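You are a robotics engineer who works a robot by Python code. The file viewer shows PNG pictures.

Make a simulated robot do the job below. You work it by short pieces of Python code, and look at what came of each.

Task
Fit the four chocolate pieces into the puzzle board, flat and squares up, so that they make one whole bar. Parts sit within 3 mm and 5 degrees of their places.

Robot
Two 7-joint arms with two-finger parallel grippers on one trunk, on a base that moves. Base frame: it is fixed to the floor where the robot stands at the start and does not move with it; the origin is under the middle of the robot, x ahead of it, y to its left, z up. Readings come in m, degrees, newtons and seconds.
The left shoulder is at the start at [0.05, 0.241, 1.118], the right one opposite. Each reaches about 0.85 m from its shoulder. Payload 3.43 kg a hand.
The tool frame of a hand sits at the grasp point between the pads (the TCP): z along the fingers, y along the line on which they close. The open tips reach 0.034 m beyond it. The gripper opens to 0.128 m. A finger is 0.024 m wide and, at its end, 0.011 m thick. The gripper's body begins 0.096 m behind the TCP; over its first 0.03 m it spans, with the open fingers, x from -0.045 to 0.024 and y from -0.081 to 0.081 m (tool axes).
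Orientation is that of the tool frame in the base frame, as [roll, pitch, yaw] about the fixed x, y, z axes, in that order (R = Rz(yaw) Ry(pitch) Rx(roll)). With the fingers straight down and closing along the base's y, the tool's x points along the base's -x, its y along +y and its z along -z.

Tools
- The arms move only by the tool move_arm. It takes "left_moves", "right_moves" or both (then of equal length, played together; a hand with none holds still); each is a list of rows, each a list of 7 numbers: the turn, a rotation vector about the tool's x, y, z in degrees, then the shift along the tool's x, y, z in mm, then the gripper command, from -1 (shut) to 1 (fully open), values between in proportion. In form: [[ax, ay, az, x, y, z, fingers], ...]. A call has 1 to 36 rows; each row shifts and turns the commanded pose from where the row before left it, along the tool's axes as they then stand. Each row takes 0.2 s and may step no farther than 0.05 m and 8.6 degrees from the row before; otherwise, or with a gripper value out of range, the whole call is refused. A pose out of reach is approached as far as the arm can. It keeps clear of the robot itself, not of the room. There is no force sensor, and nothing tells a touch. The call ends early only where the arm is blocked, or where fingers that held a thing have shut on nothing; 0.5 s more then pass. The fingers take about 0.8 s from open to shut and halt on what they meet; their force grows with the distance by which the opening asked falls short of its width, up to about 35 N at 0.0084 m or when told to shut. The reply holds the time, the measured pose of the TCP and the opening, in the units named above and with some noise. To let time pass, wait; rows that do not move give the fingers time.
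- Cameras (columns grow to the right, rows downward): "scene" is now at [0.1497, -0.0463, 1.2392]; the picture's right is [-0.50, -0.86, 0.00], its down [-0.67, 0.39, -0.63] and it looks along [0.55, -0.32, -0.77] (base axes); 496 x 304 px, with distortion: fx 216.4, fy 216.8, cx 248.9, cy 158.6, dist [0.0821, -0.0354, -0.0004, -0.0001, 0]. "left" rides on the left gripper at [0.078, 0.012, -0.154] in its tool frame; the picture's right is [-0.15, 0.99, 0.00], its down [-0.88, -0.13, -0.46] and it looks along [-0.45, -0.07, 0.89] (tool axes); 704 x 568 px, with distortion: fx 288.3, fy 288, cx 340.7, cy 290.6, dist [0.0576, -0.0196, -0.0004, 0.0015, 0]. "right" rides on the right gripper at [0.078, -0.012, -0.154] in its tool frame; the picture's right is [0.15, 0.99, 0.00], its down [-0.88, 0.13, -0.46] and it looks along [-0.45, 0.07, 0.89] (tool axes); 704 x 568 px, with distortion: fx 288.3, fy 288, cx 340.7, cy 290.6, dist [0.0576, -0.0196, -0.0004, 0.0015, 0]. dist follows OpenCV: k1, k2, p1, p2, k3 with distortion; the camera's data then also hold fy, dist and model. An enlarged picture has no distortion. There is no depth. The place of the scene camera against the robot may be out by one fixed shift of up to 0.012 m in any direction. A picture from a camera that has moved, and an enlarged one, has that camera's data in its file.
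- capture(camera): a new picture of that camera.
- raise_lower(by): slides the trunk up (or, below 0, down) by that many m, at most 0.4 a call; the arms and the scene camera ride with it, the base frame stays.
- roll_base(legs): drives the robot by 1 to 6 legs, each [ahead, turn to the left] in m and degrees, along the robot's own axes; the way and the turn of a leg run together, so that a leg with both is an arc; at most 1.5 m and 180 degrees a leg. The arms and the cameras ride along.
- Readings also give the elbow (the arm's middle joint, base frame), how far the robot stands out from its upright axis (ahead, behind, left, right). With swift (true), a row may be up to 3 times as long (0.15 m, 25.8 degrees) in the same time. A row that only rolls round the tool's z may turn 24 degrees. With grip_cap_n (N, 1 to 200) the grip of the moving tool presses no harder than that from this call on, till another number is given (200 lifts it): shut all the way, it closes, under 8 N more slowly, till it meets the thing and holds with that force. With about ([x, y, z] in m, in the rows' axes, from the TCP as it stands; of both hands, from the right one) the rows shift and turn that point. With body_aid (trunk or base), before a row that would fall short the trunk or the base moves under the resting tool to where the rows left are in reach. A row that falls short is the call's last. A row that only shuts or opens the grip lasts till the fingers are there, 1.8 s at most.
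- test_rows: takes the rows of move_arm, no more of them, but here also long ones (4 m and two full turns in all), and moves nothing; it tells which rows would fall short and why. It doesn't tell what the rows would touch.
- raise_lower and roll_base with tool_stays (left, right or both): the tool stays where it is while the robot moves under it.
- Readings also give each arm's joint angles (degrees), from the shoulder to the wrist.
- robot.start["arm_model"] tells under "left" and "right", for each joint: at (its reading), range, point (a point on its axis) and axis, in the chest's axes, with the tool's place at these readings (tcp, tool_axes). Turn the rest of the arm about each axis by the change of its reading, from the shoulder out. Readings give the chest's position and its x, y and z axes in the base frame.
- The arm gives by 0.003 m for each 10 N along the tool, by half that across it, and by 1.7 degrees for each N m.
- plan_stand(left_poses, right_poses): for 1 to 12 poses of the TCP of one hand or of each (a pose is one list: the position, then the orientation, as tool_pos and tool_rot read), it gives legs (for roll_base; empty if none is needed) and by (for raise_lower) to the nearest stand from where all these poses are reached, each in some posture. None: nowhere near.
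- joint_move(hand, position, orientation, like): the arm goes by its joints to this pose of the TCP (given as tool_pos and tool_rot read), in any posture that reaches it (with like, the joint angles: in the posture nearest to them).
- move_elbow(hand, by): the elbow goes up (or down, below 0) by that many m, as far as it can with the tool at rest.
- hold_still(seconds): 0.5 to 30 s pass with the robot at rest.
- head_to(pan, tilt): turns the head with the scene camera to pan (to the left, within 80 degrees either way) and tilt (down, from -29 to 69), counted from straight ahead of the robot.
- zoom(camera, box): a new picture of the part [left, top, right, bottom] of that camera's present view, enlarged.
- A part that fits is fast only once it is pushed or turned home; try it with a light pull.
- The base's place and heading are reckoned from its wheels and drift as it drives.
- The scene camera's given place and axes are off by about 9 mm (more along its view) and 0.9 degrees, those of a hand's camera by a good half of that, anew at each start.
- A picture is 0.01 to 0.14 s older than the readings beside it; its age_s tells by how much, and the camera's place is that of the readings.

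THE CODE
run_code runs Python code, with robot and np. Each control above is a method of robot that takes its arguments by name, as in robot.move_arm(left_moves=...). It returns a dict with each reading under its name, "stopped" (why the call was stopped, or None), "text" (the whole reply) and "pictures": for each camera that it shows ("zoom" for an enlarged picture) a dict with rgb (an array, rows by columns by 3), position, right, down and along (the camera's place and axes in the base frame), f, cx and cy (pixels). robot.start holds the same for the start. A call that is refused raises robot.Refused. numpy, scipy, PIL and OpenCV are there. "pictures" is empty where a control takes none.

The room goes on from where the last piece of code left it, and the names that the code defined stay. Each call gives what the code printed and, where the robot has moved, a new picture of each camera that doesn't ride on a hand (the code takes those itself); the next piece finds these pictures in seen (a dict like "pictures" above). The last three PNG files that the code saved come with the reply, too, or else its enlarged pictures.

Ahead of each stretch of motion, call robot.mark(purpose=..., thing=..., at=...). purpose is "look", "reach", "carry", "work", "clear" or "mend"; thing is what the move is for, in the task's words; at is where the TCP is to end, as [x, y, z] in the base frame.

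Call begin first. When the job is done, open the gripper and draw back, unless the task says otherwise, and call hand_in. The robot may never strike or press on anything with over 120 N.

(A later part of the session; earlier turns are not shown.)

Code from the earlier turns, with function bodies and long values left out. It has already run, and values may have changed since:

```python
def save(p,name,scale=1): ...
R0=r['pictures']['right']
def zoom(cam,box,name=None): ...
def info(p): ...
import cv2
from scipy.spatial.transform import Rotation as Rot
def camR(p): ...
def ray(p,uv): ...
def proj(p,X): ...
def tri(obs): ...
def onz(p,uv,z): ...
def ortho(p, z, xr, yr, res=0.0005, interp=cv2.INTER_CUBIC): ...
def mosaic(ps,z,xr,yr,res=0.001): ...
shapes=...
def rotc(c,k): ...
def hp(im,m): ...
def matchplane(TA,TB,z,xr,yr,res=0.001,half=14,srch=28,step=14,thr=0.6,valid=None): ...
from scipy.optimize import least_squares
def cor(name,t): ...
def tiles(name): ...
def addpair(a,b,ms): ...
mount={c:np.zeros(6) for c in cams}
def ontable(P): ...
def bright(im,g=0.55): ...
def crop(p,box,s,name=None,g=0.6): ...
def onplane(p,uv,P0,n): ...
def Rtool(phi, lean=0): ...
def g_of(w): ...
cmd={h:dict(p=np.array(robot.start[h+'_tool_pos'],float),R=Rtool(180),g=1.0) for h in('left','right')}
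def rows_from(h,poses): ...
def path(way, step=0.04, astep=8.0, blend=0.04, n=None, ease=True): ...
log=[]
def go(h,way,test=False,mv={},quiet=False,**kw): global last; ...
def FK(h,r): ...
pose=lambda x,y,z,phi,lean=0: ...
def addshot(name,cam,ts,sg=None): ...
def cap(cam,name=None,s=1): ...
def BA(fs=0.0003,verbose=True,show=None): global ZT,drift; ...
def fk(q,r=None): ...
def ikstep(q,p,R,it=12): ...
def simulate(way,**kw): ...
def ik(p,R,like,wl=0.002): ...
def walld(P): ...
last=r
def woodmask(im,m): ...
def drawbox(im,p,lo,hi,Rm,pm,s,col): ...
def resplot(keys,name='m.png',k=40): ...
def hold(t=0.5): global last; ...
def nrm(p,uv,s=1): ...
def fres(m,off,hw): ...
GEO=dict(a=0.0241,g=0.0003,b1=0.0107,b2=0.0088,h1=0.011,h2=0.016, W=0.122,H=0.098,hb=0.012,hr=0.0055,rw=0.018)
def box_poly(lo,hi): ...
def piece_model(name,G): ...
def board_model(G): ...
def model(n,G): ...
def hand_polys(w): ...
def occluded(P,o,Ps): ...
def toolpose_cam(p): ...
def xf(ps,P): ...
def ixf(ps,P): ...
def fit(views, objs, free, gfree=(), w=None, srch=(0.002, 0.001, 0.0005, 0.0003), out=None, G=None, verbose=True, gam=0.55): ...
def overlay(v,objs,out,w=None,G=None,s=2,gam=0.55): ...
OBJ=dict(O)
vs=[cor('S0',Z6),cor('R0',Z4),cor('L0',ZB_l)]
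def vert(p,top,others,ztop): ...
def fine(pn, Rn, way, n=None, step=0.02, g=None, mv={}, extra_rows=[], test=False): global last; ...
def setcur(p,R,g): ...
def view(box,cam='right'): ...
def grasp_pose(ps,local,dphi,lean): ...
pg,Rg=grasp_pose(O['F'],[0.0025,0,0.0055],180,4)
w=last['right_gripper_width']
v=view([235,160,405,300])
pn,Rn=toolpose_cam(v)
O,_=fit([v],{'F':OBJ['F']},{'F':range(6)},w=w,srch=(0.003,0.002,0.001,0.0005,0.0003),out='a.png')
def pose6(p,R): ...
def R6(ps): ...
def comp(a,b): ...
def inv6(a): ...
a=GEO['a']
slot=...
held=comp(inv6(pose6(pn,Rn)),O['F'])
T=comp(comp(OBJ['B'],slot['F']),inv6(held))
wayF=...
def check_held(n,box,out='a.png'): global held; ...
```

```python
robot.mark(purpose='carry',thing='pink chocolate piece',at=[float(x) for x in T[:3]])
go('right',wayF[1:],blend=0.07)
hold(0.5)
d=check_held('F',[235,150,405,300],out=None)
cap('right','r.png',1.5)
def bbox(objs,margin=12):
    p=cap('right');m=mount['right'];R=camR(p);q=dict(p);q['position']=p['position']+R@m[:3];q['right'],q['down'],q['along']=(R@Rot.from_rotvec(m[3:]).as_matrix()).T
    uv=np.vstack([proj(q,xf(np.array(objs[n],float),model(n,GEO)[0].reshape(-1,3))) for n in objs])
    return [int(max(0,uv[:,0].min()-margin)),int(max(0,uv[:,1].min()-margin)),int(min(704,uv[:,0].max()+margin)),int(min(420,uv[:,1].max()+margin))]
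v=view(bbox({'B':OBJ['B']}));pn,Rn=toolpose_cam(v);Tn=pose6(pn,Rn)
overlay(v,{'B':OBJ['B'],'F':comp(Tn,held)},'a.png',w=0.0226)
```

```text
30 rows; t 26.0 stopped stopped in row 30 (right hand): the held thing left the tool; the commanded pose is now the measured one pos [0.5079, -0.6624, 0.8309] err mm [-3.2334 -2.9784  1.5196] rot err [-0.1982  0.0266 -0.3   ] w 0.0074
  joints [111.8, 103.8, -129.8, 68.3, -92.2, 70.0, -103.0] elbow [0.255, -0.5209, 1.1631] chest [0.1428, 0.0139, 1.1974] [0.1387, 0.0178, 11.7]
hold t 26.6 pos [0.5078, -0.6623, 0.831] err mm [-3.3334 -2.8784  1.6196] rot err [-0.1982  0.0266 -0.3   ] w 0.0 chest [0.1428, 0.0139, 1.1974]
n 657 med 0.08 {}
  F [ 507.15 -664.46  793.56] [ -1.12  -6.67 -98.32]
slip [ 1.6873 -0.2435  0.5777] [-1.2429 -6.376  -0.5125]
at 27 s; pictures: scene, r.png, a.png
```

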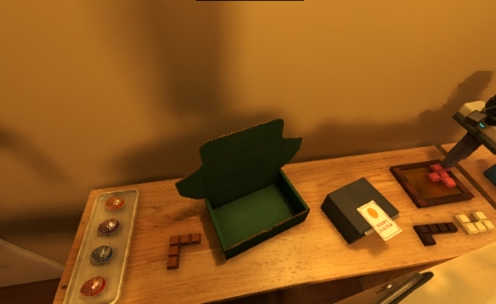

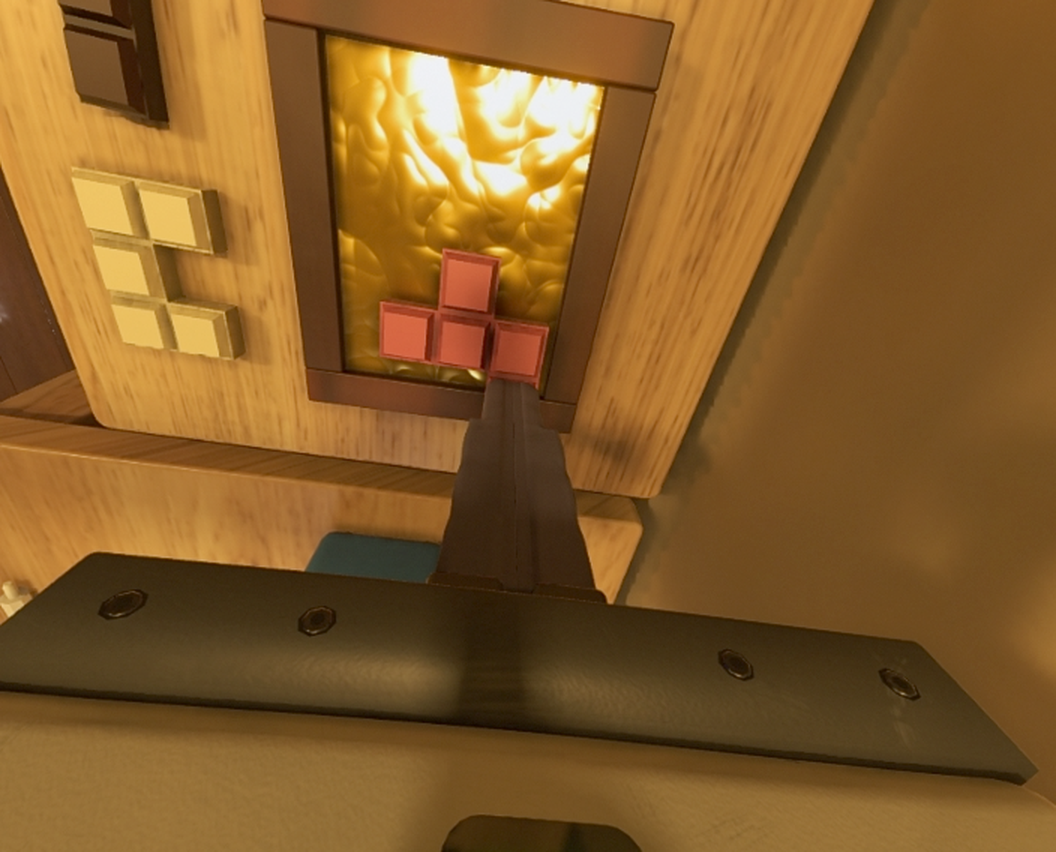

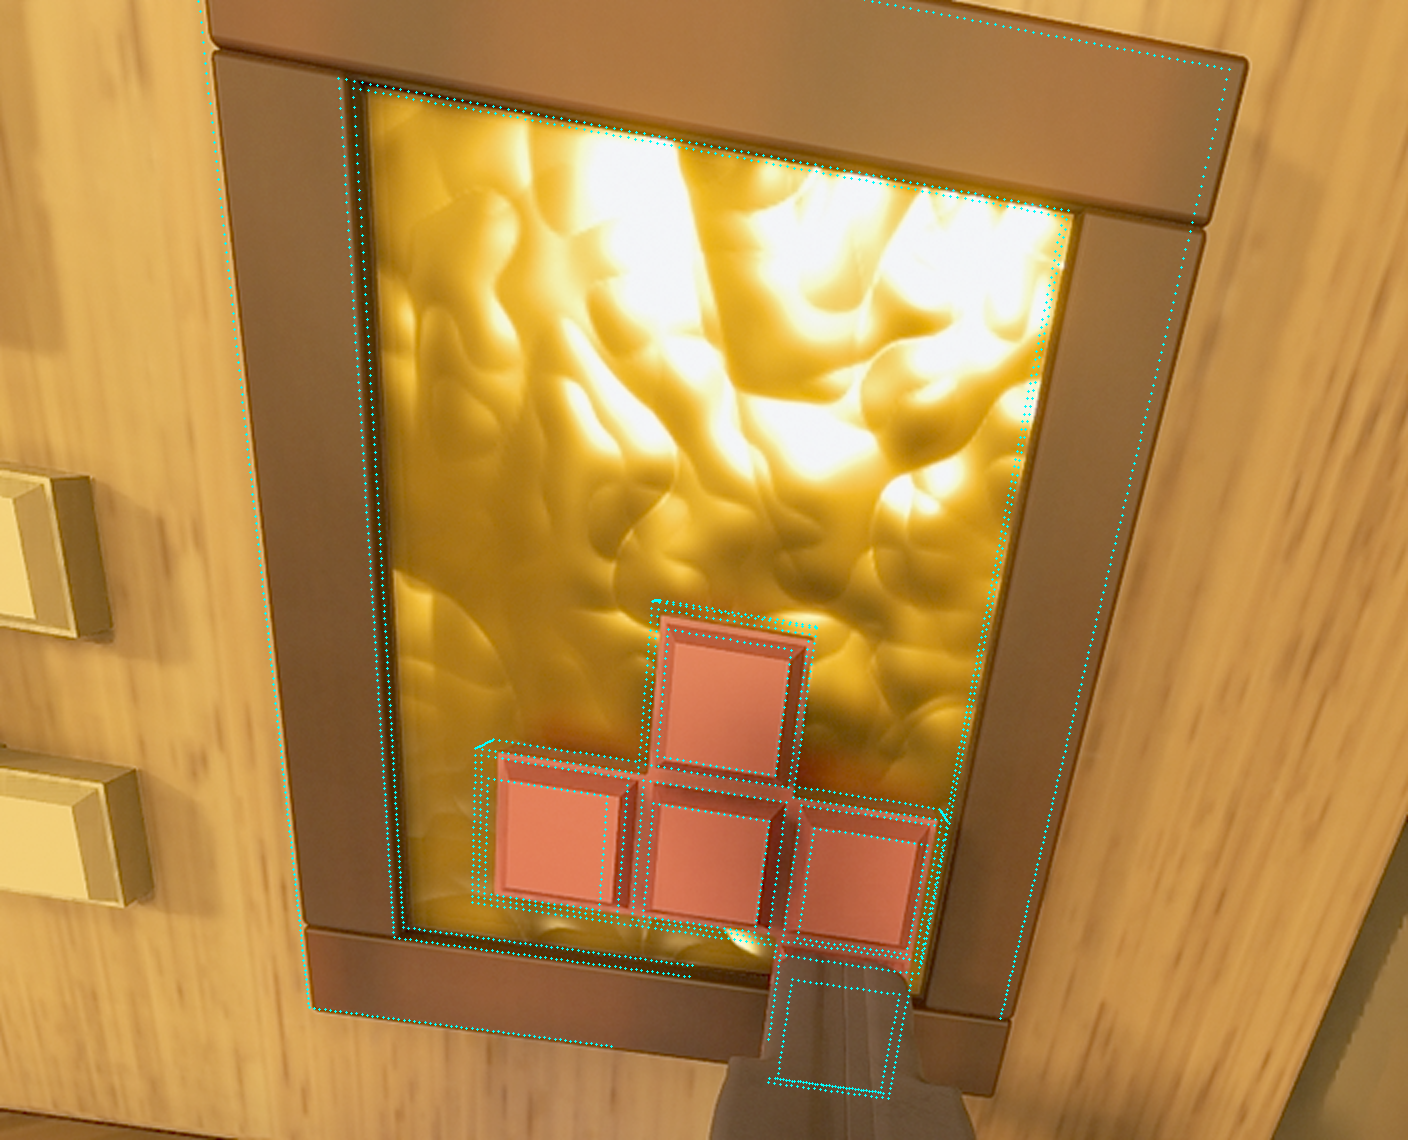

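```python
print(log[-1][2]['text'])
vB=v;vF=view([235,150,405,300]);vS=view([400,150,483,201],'scene');save(bright(vS['rgb']),'s.png',3)
OB,G=fit([vB],{'B':OBJ['B']+[0.002,0.001,0,0,0,0]},{'B':range(6)},w=0,srch=(0.002,0.001,0.0005),out='b.png')
def pnp(v,P,uv,ps0,s=2):
    uv=(np.array(uv,float)+.5)/s-.5
    sol=least_squares(lambda x:(proj(v,xf(x,np.array(P)))-uv).ravel(),ps0,x_scale=[.001]*3+[1]*3);return sol.x
ps=pnp(vB,[[-r*a,-c*a,GEO['h2']] for r,c in((1,0),(1,1),(1,2),(2,1))],[(860,888),(710,868),(563,848),(724,710)],comp(Tn,held)-[0,0,0.01,0,0,0]);print(ps)
O,_=fit([vF],{'F':ps},{'F':range(6)},w=0,out='a.png')
rel=comp(inv6(OB['B']),O['F']);print(rel[:3]*1000,rel[3:],(rel-slot['F'])[:3]*1000)
print('tip in piece',ixf(O['F'],pn+Rn[:,2]*0.034)*1000)
```

```text
time: 26.0
left_tool_pos: [0.3457, 0.3703, 1.1798]
left_tool_rot: [179.9, 0.1, -168.1]
left_gripper_width: 0.128
left_joint angles: [135.6, 72.9, -91.1, 125.0, -52.0, 115.3, -119.1]
left_elbow: [0.1564, 0.5605, 1.2754]
right_tool_pos: [0.5079, -0.6624, 0.8309]
right_tool_rot: [180.0, 4.2, 82.2]
right_gripper_width: 0.0074
right_joint angles: [111.8, 103.8, -129.8, 68.3, -92.2, 70.0, -103.0]
right_elbow: [0.255, -0.5209, 1.1631]
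right joints allow a turn about the tool's z of: [270.0, -70.0]
trunk travel left (down, up): [-0.368, 0.033]
robot x, y, heading: [0.1387, 0.0178, 11.7]
stands out: [0.317, 0.28, 0.594, 0.778]
chest position: [0.1428, 0.0139, 1.1974]
chest axes: [[0.9787, 0.2054, 0.0], [-0.2054, 0.9787, 0.0], [0.0, 0.0, 1.0]]
head pan, tilt: [-30.2, 50.6]
stopped in row 30 (right hand): the held thing left the tool; the commanded pose is now the measured one
n 963 med 0.105 {}
  B [ 483.4  -605.09  775.38] [-0.2  -0.59 -7.49]
[  0.5097  -0.6675   0.7908   6.0854 -12.9196 -96.449 ]
n 846 med 0.013 {}
  F [ 507.01 -667.81  781.25] [  0.21  -5.78 -98.09]
[ 31.6448 -59.1316   5.3296] [ -0.385   -5.5785 -90.5351] [ -4.5147 -10.919    5.3296]
tip in piece [ 0.0514  0.0362 16.8213]
at 27 s; pictures: s.png, b.png, a.png
```

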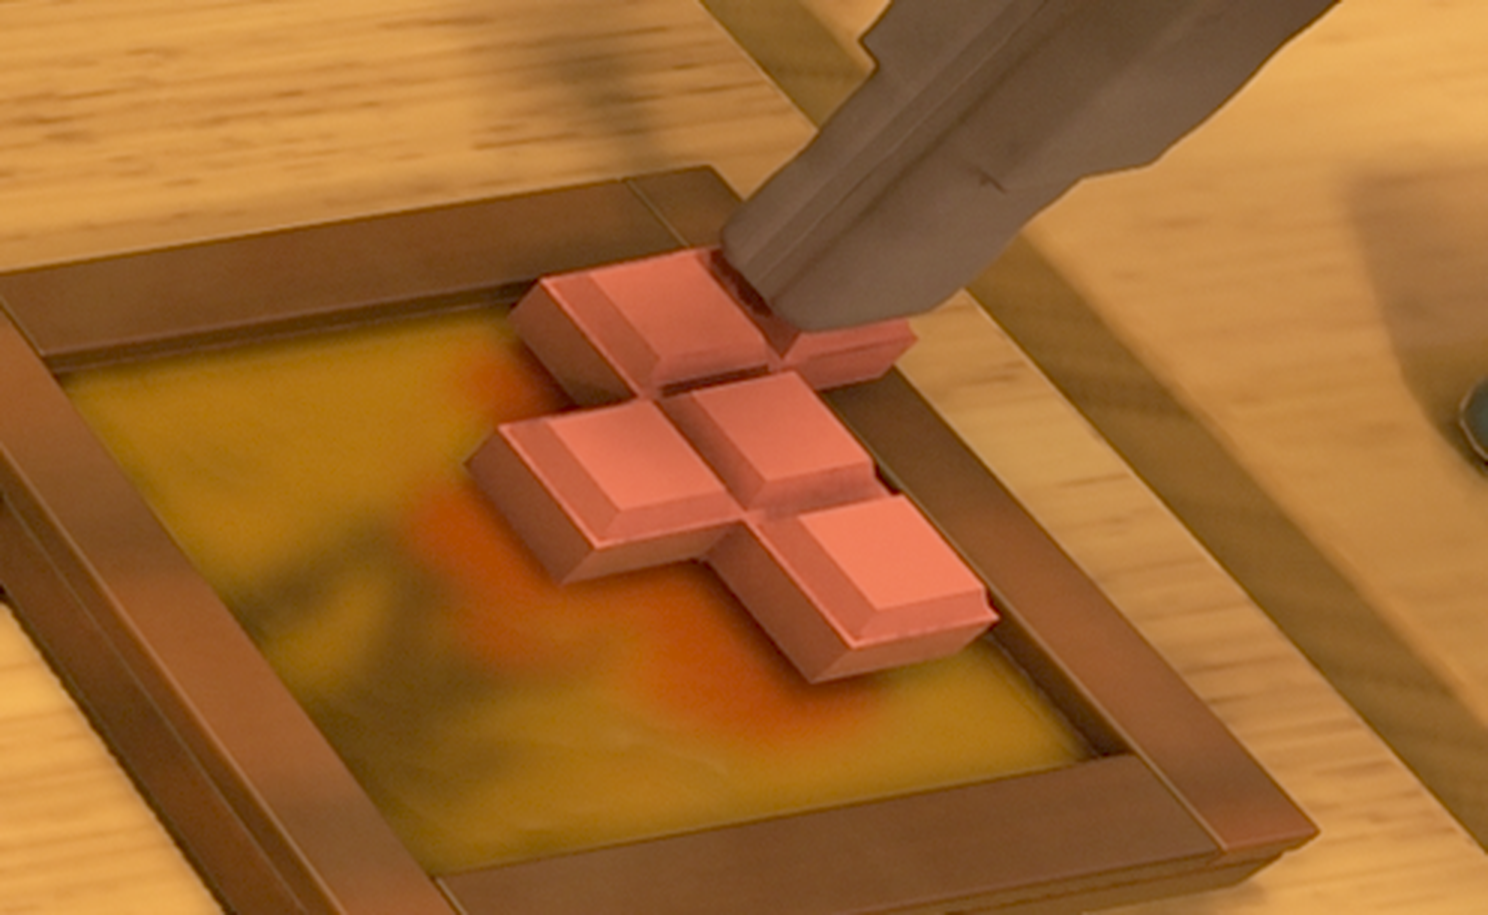

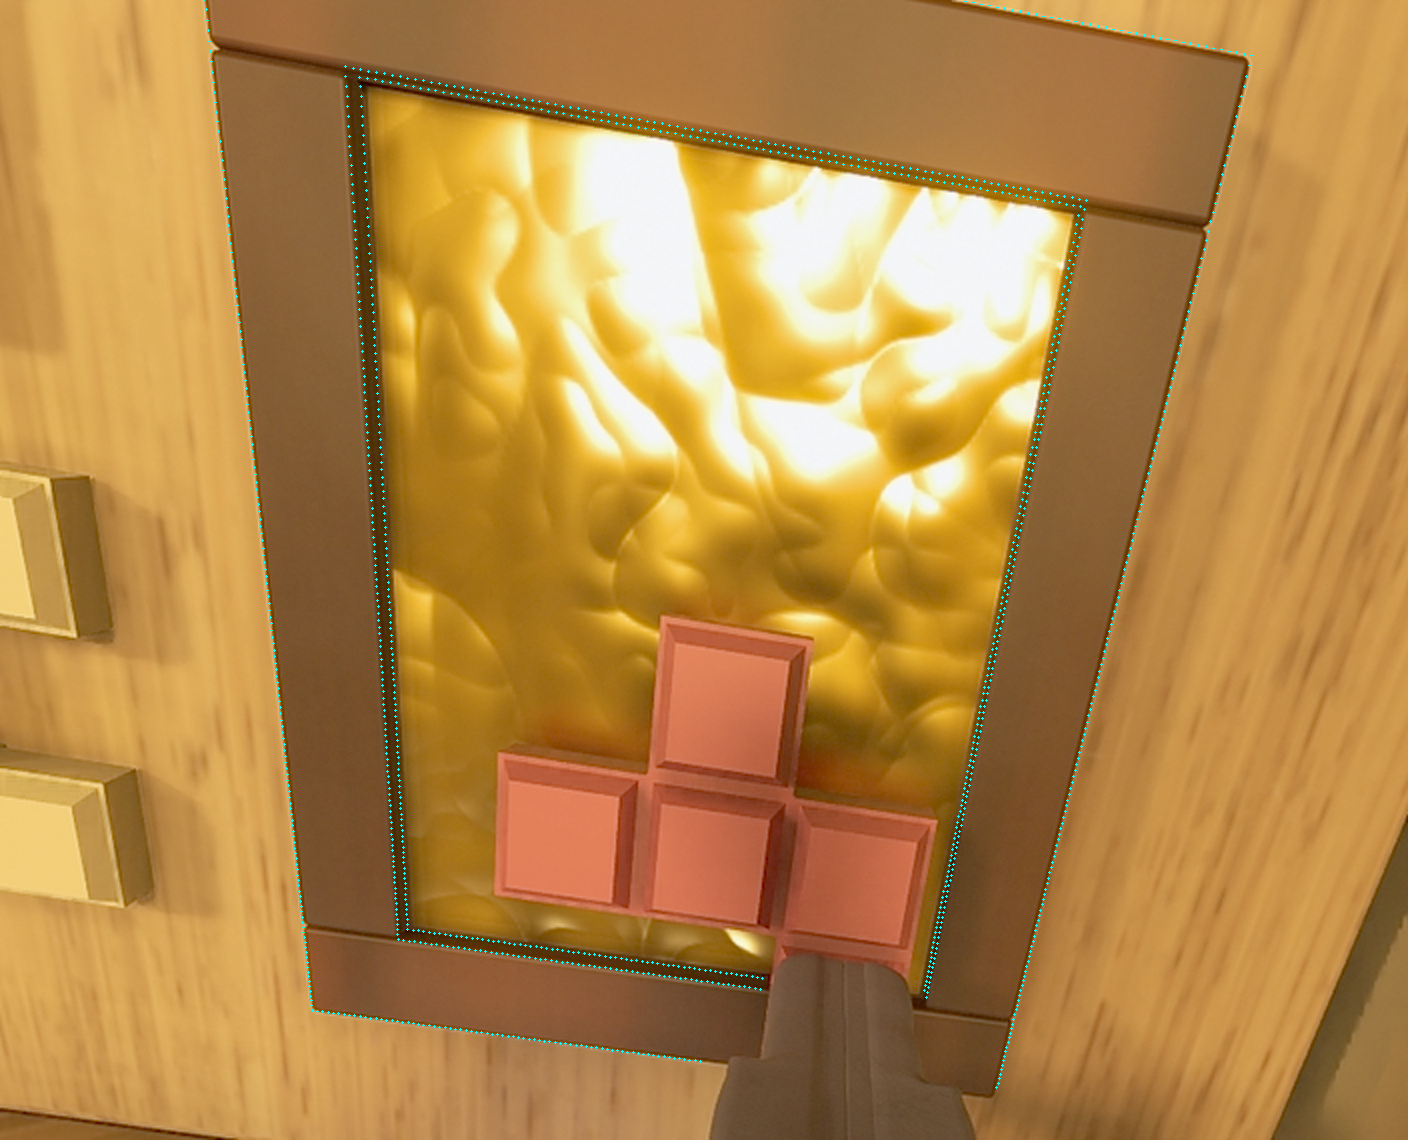

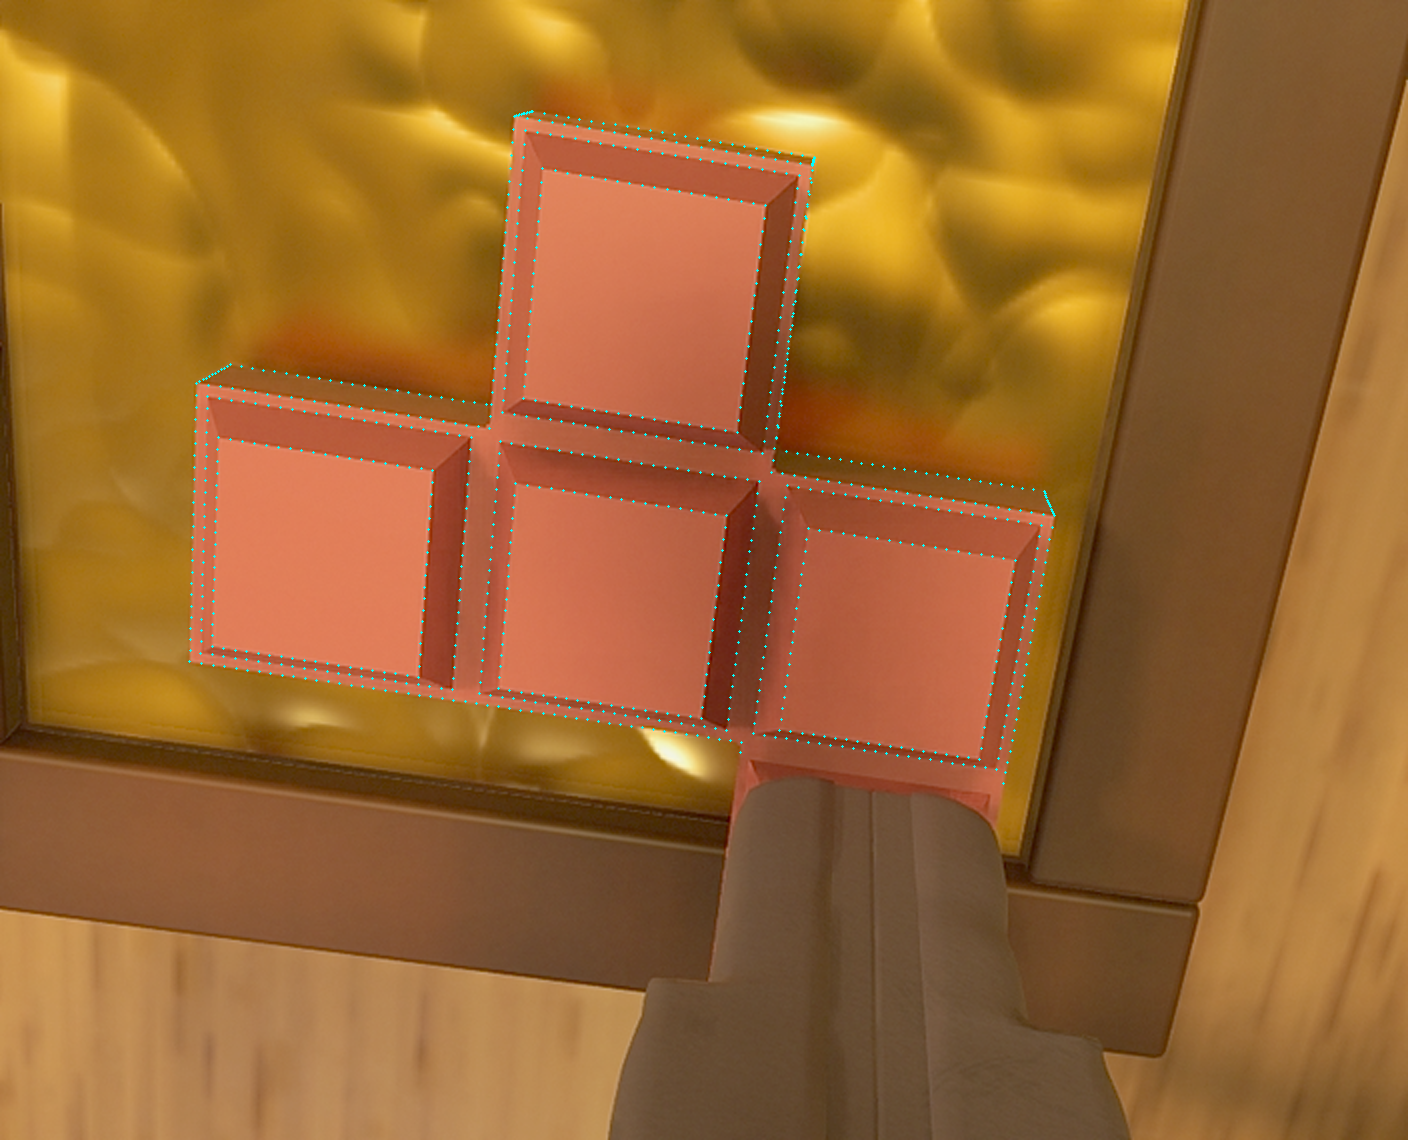

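```python
vt=[view(b) for b in([200,0,340,113],[310,20,450,133],[200,170,340,283],[290,185,430,298])]
def bpatch(v,B,z,xr_,yr_,res=0.00004):
    # ortho patch in the board frame
    q=dict(v);Rb=R6(B).as_matrix();q['position']=ixf(B,np.array(v['position']));q['right'],q['down'],q['along']=(Rb.T@camR(v)).T
    im=bright(ortho(q,z,xr_,yr_,res)[0],0.6).copy()
    for k in range(int(np.ceil(xr_[0]*1000)),int(xr_[1]*1000)+1):
        r=int(round((xr_[1]-k/1000)/res));cv2.line(im,(0,r),(12,r),(0,255,255),1);cv2.line(im,(im.shape[1]-12,r),(im.shape[1],r),(0,255,255),1)
        if k%2==0:cv2.putText(im,str(k),(14,r+4),0,0.45,(0,255,255))
    for k in range(int(np.ceil(yr_[0]*1000)),int(yr_[1]*1000)+1):
        c=int(round((yr_[1]-k/1000)/res));cv2.line(im,(c,0),(c,12),(0,255,255),1);cv2.line(im,(c,im.shape[0]-12),(c,im.shape[0]),(0,255,255),1)
        if k%2==0:cv2.putText(im,str(k),(c-12,26),0,0.45,(0,255,255))
    return im[:500,:500]
Bq=OB['B'];print(ixf(Bq,vt[0]['position'])*1000)
P=[bpatch(vt[1],Bq,0,(.036,.056),(.048,.068)),bpatch(vt[3],Bq,0,(.036,.056),(-.068,-.048)),bpatch(vt[0],Bq,0,(-.056,-.036),(.048,.068)),bpatch(vt[2],Bq,0,(-.056,-.036),(-.068,-.048))]
save(np.vstack([np.hstack(P[:2]),np.hstack(P[2:])]),'a.png',1.3)
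```

```text
[ 22.9178  30.5373 197.4445]
at 27 s; pictures: a.png
```

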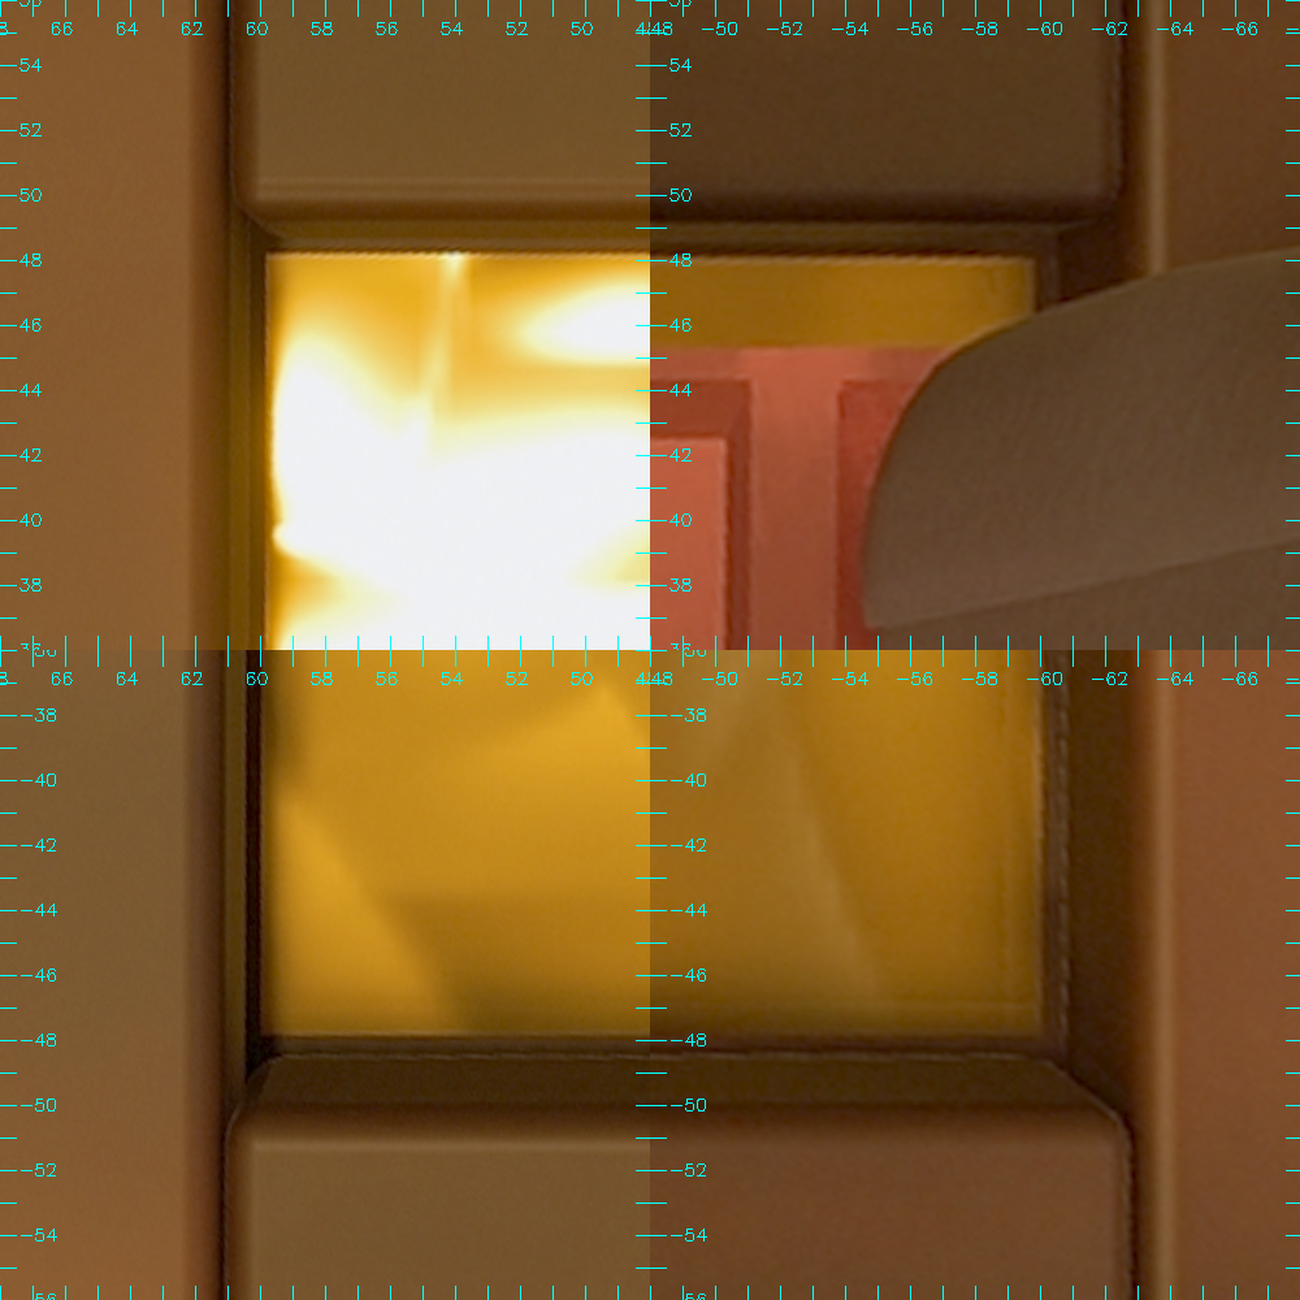

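```python
GEO.update(Wf=5*a,Hf=4*a,W=5*a+0.0009,H=4*a+0.0009,rw=0.0175)
def board_model(G):
    x,y,hr,hb,rw=G['H']/2,G['W']/2,G['hr'],G['hb'],G['rw'];E=[]
    for (X_,Y_,Z_) in((G['Hf']/2,G['Wf']/2,0),)+(((x+rw,y+rw,hr-0.0006),) if G.get('outer',1) else ()):
        c=[(X_,Y_,Z_),(-X_,Y_,Z_),(-X_,-Y_,Z_),(X_,-Y_,Z_)]
        E+=[(c[i],c[(i+1)%4]) for i in range(4)]
    hr-=0.0006
    Ps=[box_poly([x,-y-rw,-hb],[x+rw,y+rw,hr]),box_poly([-x-rw,-y-rw,-hb],[-x,y+rw,hr]),box_poly([-x-rw,y,-hb],[x+rw,y+rw,hr]),box_poly([-x-rw,-y-rw,-hb],[x+rw,-y,hr])]
    return np.array(E,float),Ps
O2,G=fit(vt,{'B':OB['B']-[0,0,0.001,0,0,0],'F':O['F']},{'B':range(6)},w=0,srch=(0.0004,0.0003),G=dict(GEO,outer=0))
O3,G=fit(vt,O2,{'B':range(6)},('rw','Wf'),w=0,srch=(0.0006,0.0003),out='b.png')
O3,G=fit(vt,O3,{'B':range(6)},('rw',),w=0,srch=(0.0006,0.0003));GEO['rw']=G['rw']
OBJ.update(O3)
def report(O):
    for n in O:
        if n!='B':
            rel=comp(inv6(O['B']),O[n]);cen=np.array([[-r*a,-c*a,0] for r,c in shapes[n]]);e=(xf(rel,cen)-xf(slot[n],cen))*1000
            print(n,'off mm',np.round(e.mean(0),2),'rot',np.round((R6(rel)*R6(slot[n]).inv()).as_rotvec(degrees=True),2),'z',np.round(e[:,2],1))
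report(O3)
```

```text
n 376 med 0.011 {}
  B [ 483.51 -605.31  774.32] [-0.06 -0.14 -7.54]
n 618 med 0.025 {'rw': np.float64(17.66), 'Wf': np.float64(120.51)}
  B [ 483.54 -605.3   774.28] [-0.17  0.1  -7.53]
n 618 med 0.024 {'rw': np.float64(17.67)}
  B [ 483.55 -605.31  774.26] [-0.16  0.12 -7.53]
F off mm [ -4.48 -10.64   4.42] rot [-5.61 -0.3  -0.55] z [6.9 4.5 4.4 4.3 2. ]
at 27 s; pictures: b.png
```

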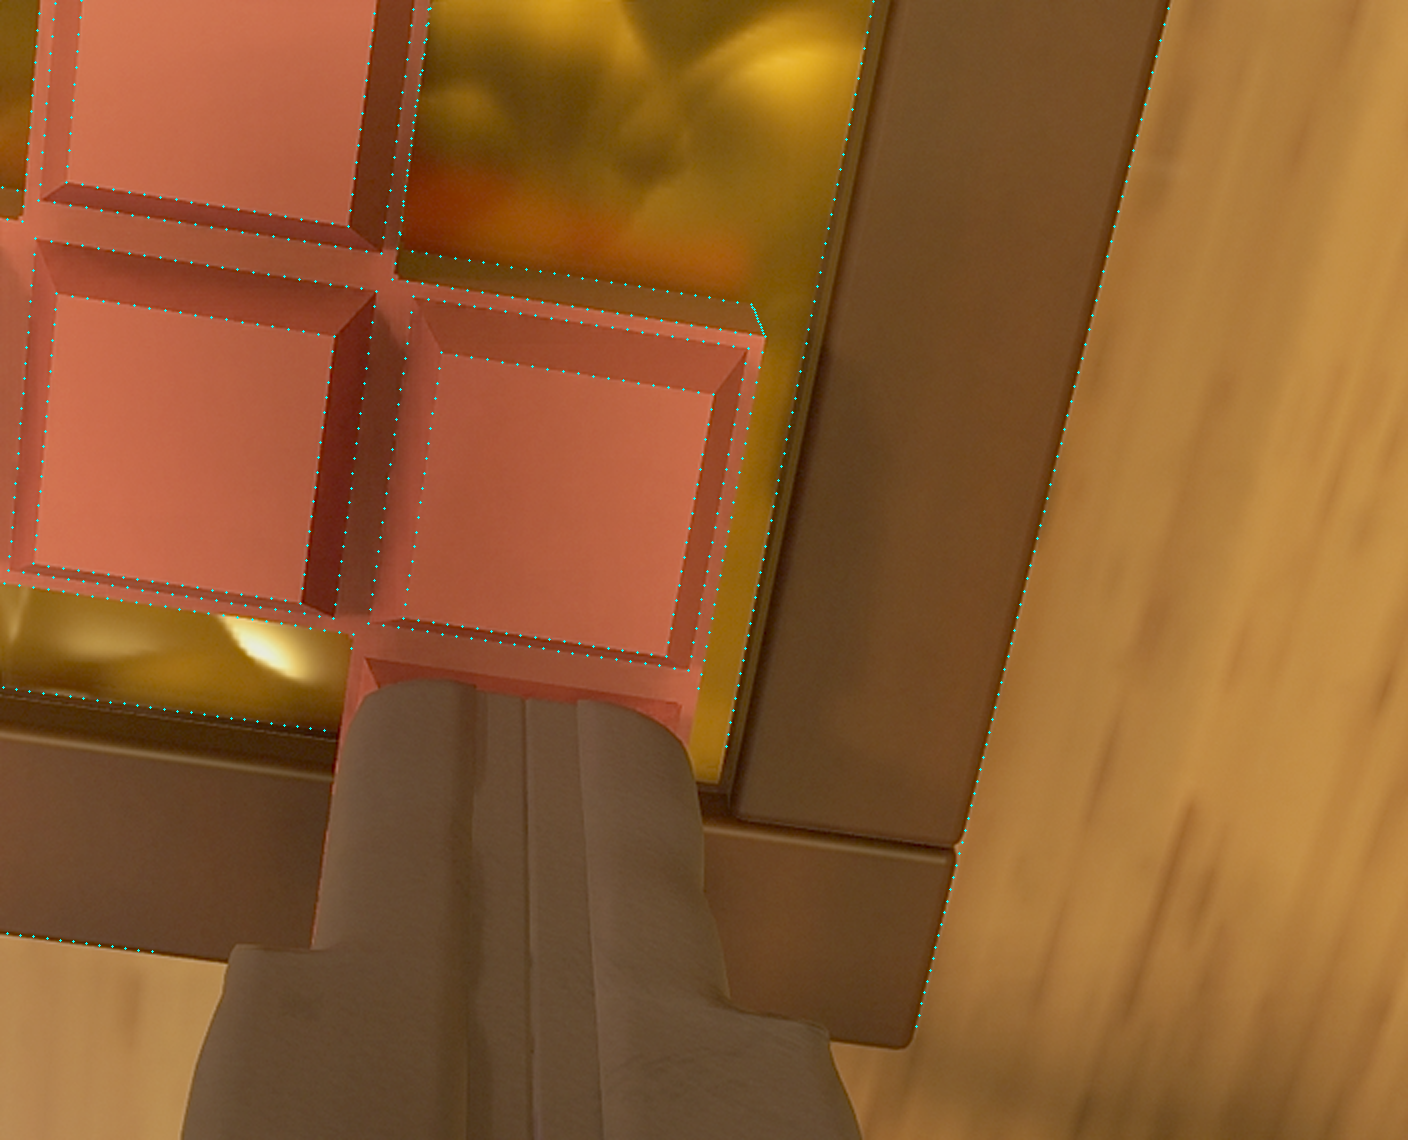

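```python
k=0.9957;cp=np.array(vt[0]['position'])
for q in('Wf','Hf','W','H','rw'):GEO[q]*=k
GEO['hr']=0.0058
OBJ['B'][:3]=cp+(OBJ['B'][:3]-cp)*k
O3,G=fit(vt,{n:OBJ[n] for n in 'BF'},{'B':range(6)},('rw',),w=0,srch=(0.0006,0.0003));GEO['rw']=G['rw'];OBJ.update(O3);report(O3)
pg,Rg=grasp_pose(OBJ['F'],[0.0025,0,0.0055],180,0)
robot.mark(purpose='mend',thing='pink chocolate piece',at=[float(x) for x in pg])
g38=g_of(0.040);Rn_=Rot.from_matrix(Rn);cmd['right'].update(p=pn,R=Rn_)
up=np.r_[pg[:2],pn[2]+0.002]
rows=rows_from('right',[(up,Rg,g38),(up,Rg,g38),((up+pg)/2,Rg,g38),(pg,Rg,g38),(pg,Rg,g38)])
for i in(1,4):rows[i][:6]=[0]*6
last=robot.move_arm(right_moves=rows);setcur(pg,Rg,g38);print(last['stopped'],last['right_gripper_width'],last['time'])
v=view([235,150,405,300]);pn,Rn=toolpose_cam(v)
O,_=fit([v],{'F':OBJ['F']},{'F':range(6)},w=0.04,out='a.png')
print('tip in piece',ixf(O['F'],pn+Rn[:,2]*0.034)*1000,comp(inv6(O['F']),pose6(pn,Rn))[3:])
```

```text
n 617 med 0.008 {'rw': np.float64(17.34)}
  B [ 483.62 -605.19  775.18] [-0.06 -0.16 -7.53]
F off mm [ -4.52 -10.75   3.5 ] rot [-5.72 -0.02 -0.54] z [5.9 3.5 3.5 3.5 1.1]
None 0.0401 28.0
n 655 med 0.032 {}
  F [ 505.71 -668.49  779.28] [  0.25  -5.49 -98.17]
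tip in piece [-0.241   0.9071  6.3831] [-179.8987    0.2737  179.8183]
at 28 s; pictures: scene, a.png
```

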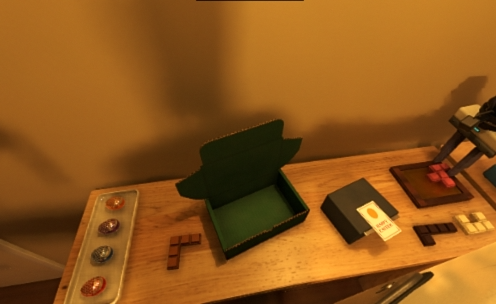

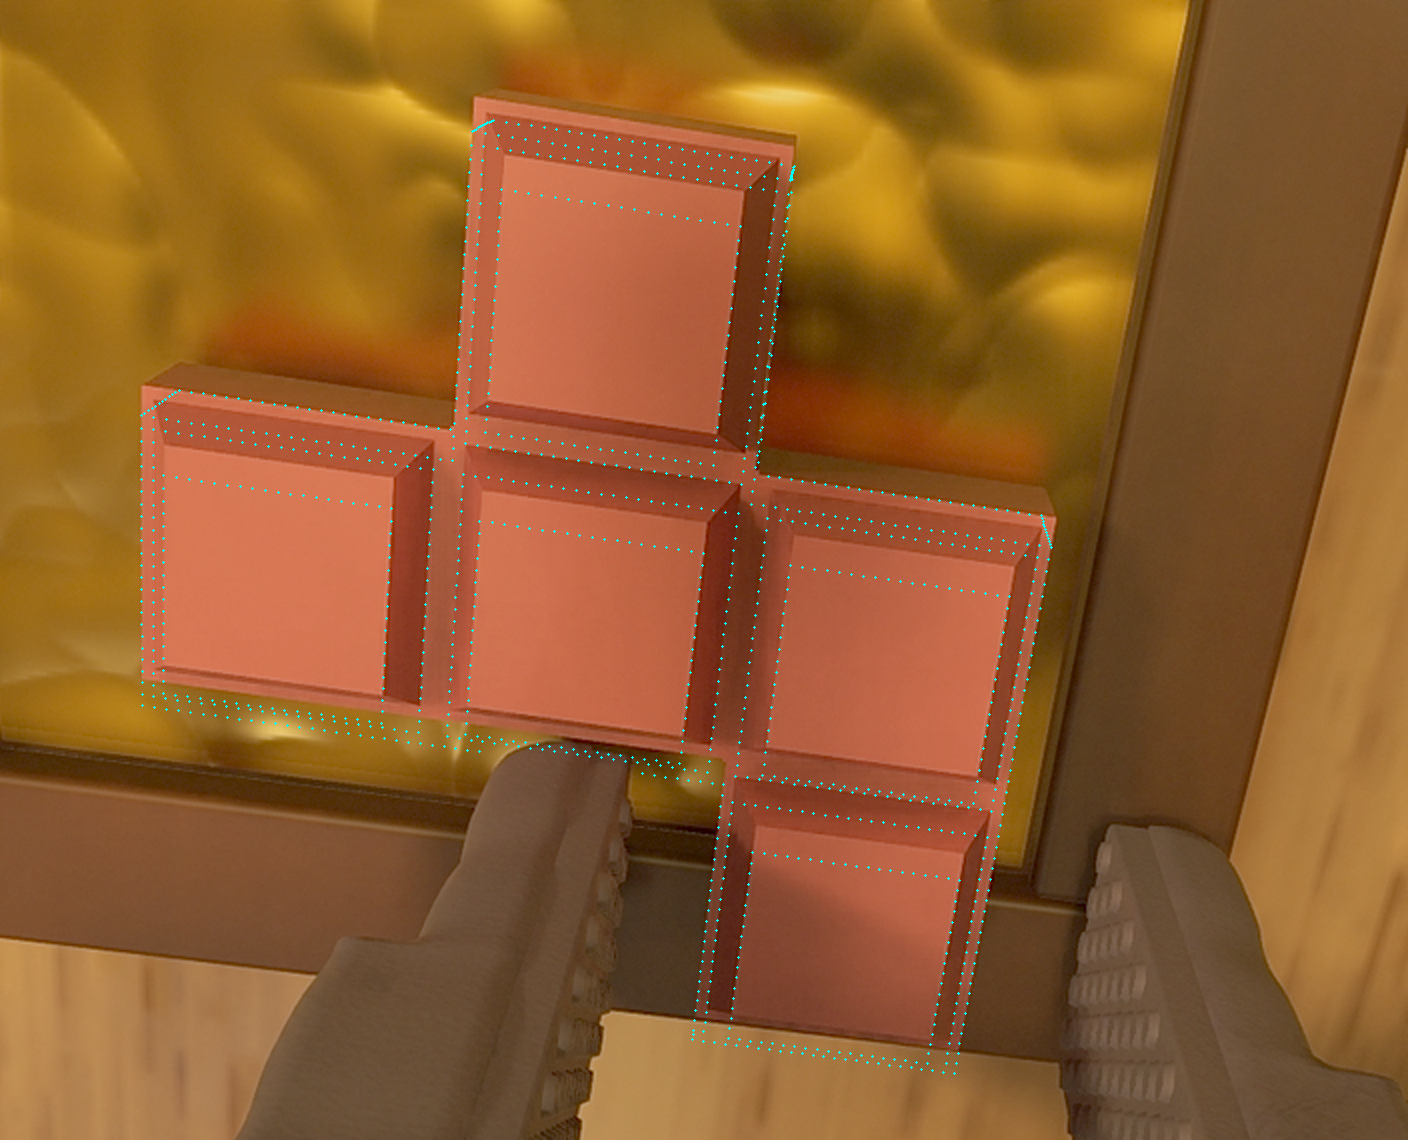

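```python
def coarse(v,objs,names,w,rad=0.005):
    objs={n:np.array(p,float) for n,p in objs.items()};M={n:model(n,GEO) for n in objs};o=np.array(v['position'])
    im=cv2.GaussianBlur(np.sqrt(v['rgb'].astype(np.float32)+4),(0,0),1.5);gy,gx=np.gradient(im,axis=(0,1));U=[];N=[];PP=[]
    for n in names:
        segs=[np.linspace(p,q,int(np.linalg.norm(q-p)/0.002)+3) for p,q in M[n][0]]
        P=xf(objs[n],np.vstack([s[1:-1] for s in segs]));P2=xf(objs[n],np.vstack([s[2:] for s in segs]));ok=np.ones(len(P),bool)
        for m in objs:ok&=~occluded(ixf(objs[m],P),ixf(objs[m],o),M[m][1])
        if w is not None:
            tp,tR=toolpose_cam(v);ok&=~occluded((P-tp)@tR,(o-tp)@tR,hand_polys(w))
        if not ok.any():continue
        uv=proj(v,P[ok]);t=proj(v,P2[ok])-uv;t/=np.linalg.norm(t,axis=1)[:,None];U.append(uv);N.append(np.c_[-t[:,1],t[:,0]]);PP.append(P[ok])
    N=np.vstack(N);PP=np.vstack(PP);best=(-1,None);h,wd=im.shape[:2];c=PP.mean(0);dr=(c-o)/(c-o)[2]
    for dz in(-0.003,0,0.003):
      for dx in np.arange(-rad,rad+1e-6,0.0003):
        for dy in np.arange(-rad,rad+1e-6,0.0003):
            d=np.array([dx,dy,0])+dz*dr;uv=np.round(proj(v,PP+d)).astype(int);i=uv[:,1].clip(0,h-1);j=uv[:,0].clip(0,wd-1)
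            s=np.minimum(0.25,np.linalg.norm(gx[i,j]*N[:,:1]+gy[i,j]*N[:,1:],axis=1)).sum()
            if s>best[0]:best=(s,d)
    for n in names:objs[n][:3]+=best[1]
    print('coarse',names,best[1]*1000)
    return objs
FS=(0.001,0.0006,0.0003)
O=coarse(v,{'F':OBJ['F'],'B':OBJ['B']},['F','B'],0.04)
O,_=fit([v],O,{'F':range(6)},w=0.04,out='a.png',srch=FS)
print('tip in piece',ixf(O['F'],pn+Rn[:,2]*0.034)*1000,comp(inv6(O['F']),pose6(pn,Rn))[3:])
```

```text
coarse ['F', 'B'] [-1.1778  1.4076 -3.    ]
n 930 med 0.012 {}
  F [ 506.01 -666.25  779.08] [  0.15  -5.81 -98.15]
tip in piece [2.0623 0.9191 6.3582] [-179.9976   -0.053   179.8002]
at 28 s; pictures: a.png
```

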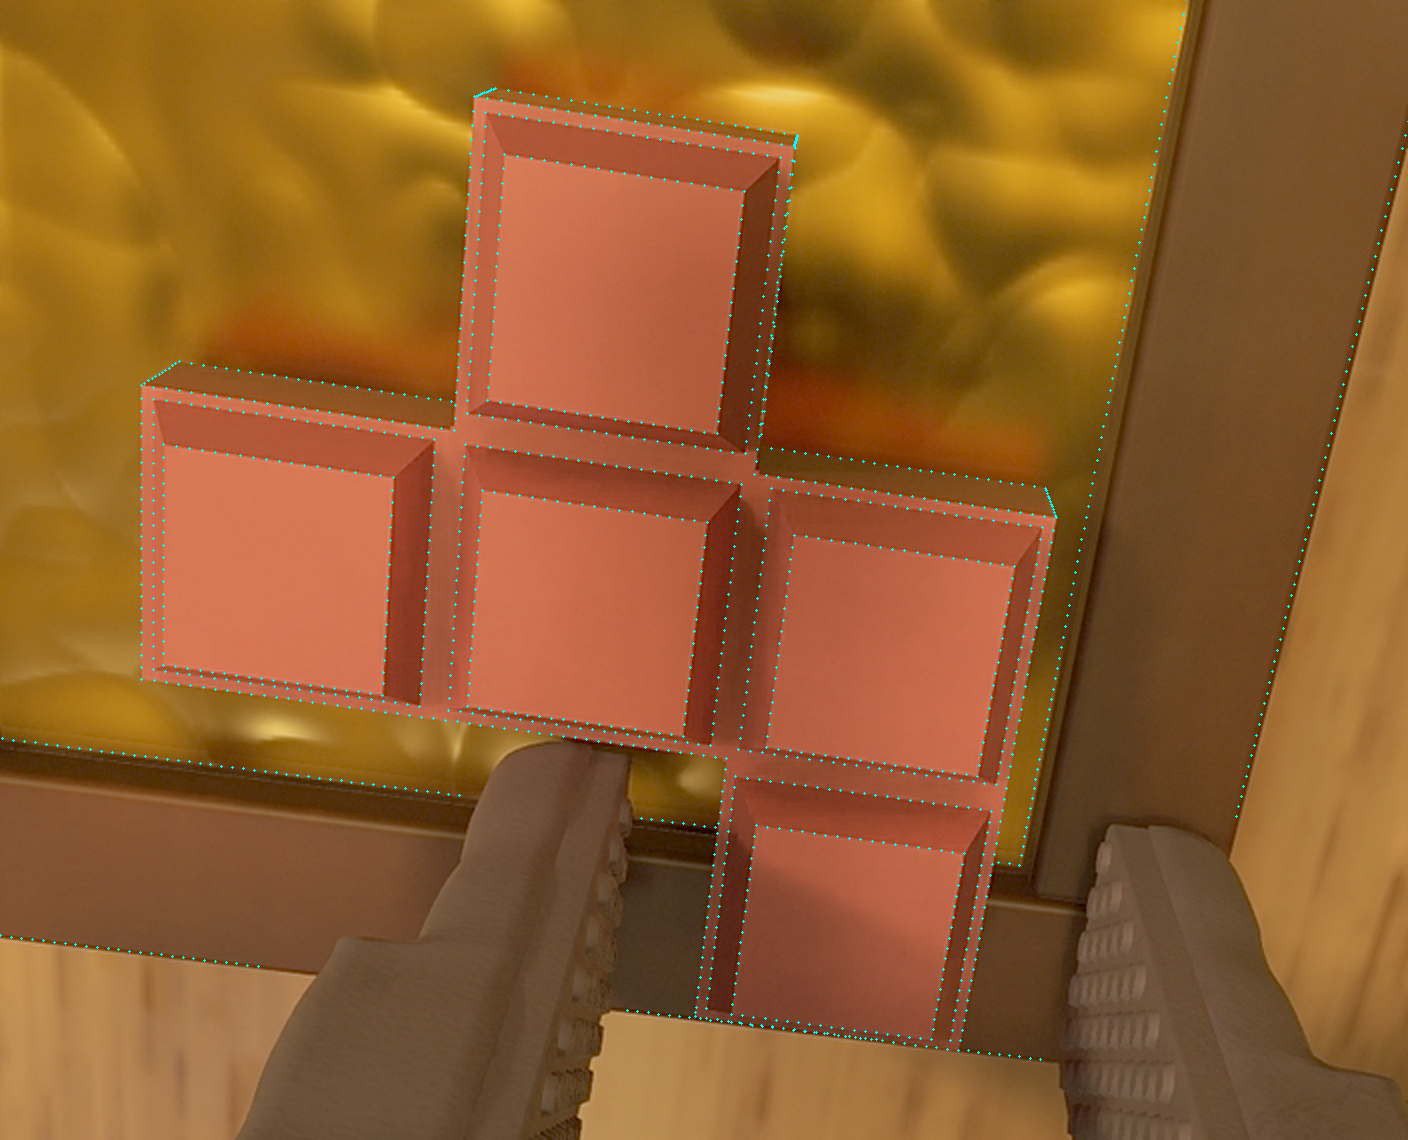

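```python
robot.mark(purpose='mend',thing='pink chocolate piece',at=[float(x) for x in pg])
last=robot.move_arm(right_moves=[[0,0,0,0,-0.5,0.3,-1]],grip_cap_n=15);cmd['right']['g']=-1;print(last['stopped'],last['right_gripper_width'],last['time'])
REL={}
def measure(heldname=None,out='a.png',rad=0.004,boxes=None,loose=[]):
    # board, placed pieces and the held piece from the right camera
    global held,pn,Rn,Tn,vs
    w=last['right_gripper_width']
    O={'B':OBJ['B'].copy()};O.update({n:comp(OBJ['B'],REL[n]) for n in REL})
    bb=bbox({'B':O['B']},8);v0=view(bb);pn,Rn=toolpose_cam(v0);Tn=pose6(pn,Rn)
    if heldname:O[heldname]=comp(Tn,held)
    O=coarse(v0,O,['B']+list(REL),w,rad)
    mx,my=(bb[0]+bb[2])//2,(bb[1]+bb[3])//2
    vs=[view(b) for b in([bb[0],bb[1],mx+5,my+5],[mx-5,bb[1],bb[2],my+5],[bb[0],my-5,mx+5,bb[3]],[mx-5,my-5,bb[2],bb[3]])]
    for n in loose+([heldname] if heldname else []):O=coarse(v0,O,[n],w,0.003)
    O,_=fit(vs,O,{n:range(6) for n in O},w=w,srch=(0.001,0.0006,0.0003))
    OBJ.update(O);report(O)
    if heldname:
        h2=comp(inv6(Tn),O[heldname]);d=comp(inv6(held),h2);held=h2
        print('slip',np.round(d[:3]*1000,2),np.round(d[3:],2),'tip in piece',np.round(ixf(O[heldname],pn+Rn[:,2]*0.034)*1000,2))
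    for n in REL:REL[n]=comp(inv6(O['B']),O[n])
    if out:overlay(v0,O,out,w)
    return O
held=comp(inv6(pose6(pn,Rn)),O['F'])
O=measure('F')
```

```text
None 0.0231 29.6
coarse ['B'] [-0.4  2.6  0. ]
coarse ['F'] [ 0.6 -0.3  0. ]
n 1824 med 0.012 {}
  B [ 483.13 -602.39  774.02] [ 0.03 -0.23 -7.45]
  F [ 505.98 -666.32  779.98] [  0.07  -5.57 -97.54]
F off mm [ -5.16 -12.3    3.57] rot [-5.6   0.17 -0.07] z [5.9 3.5 3.6 3.7 1.2]
slip [-0.05  0.84  1.11] [-0.07  0.12  0.09] tip in piece [2.1  0.07 5.25]
at 30 s; pictures: scene, a.png
```

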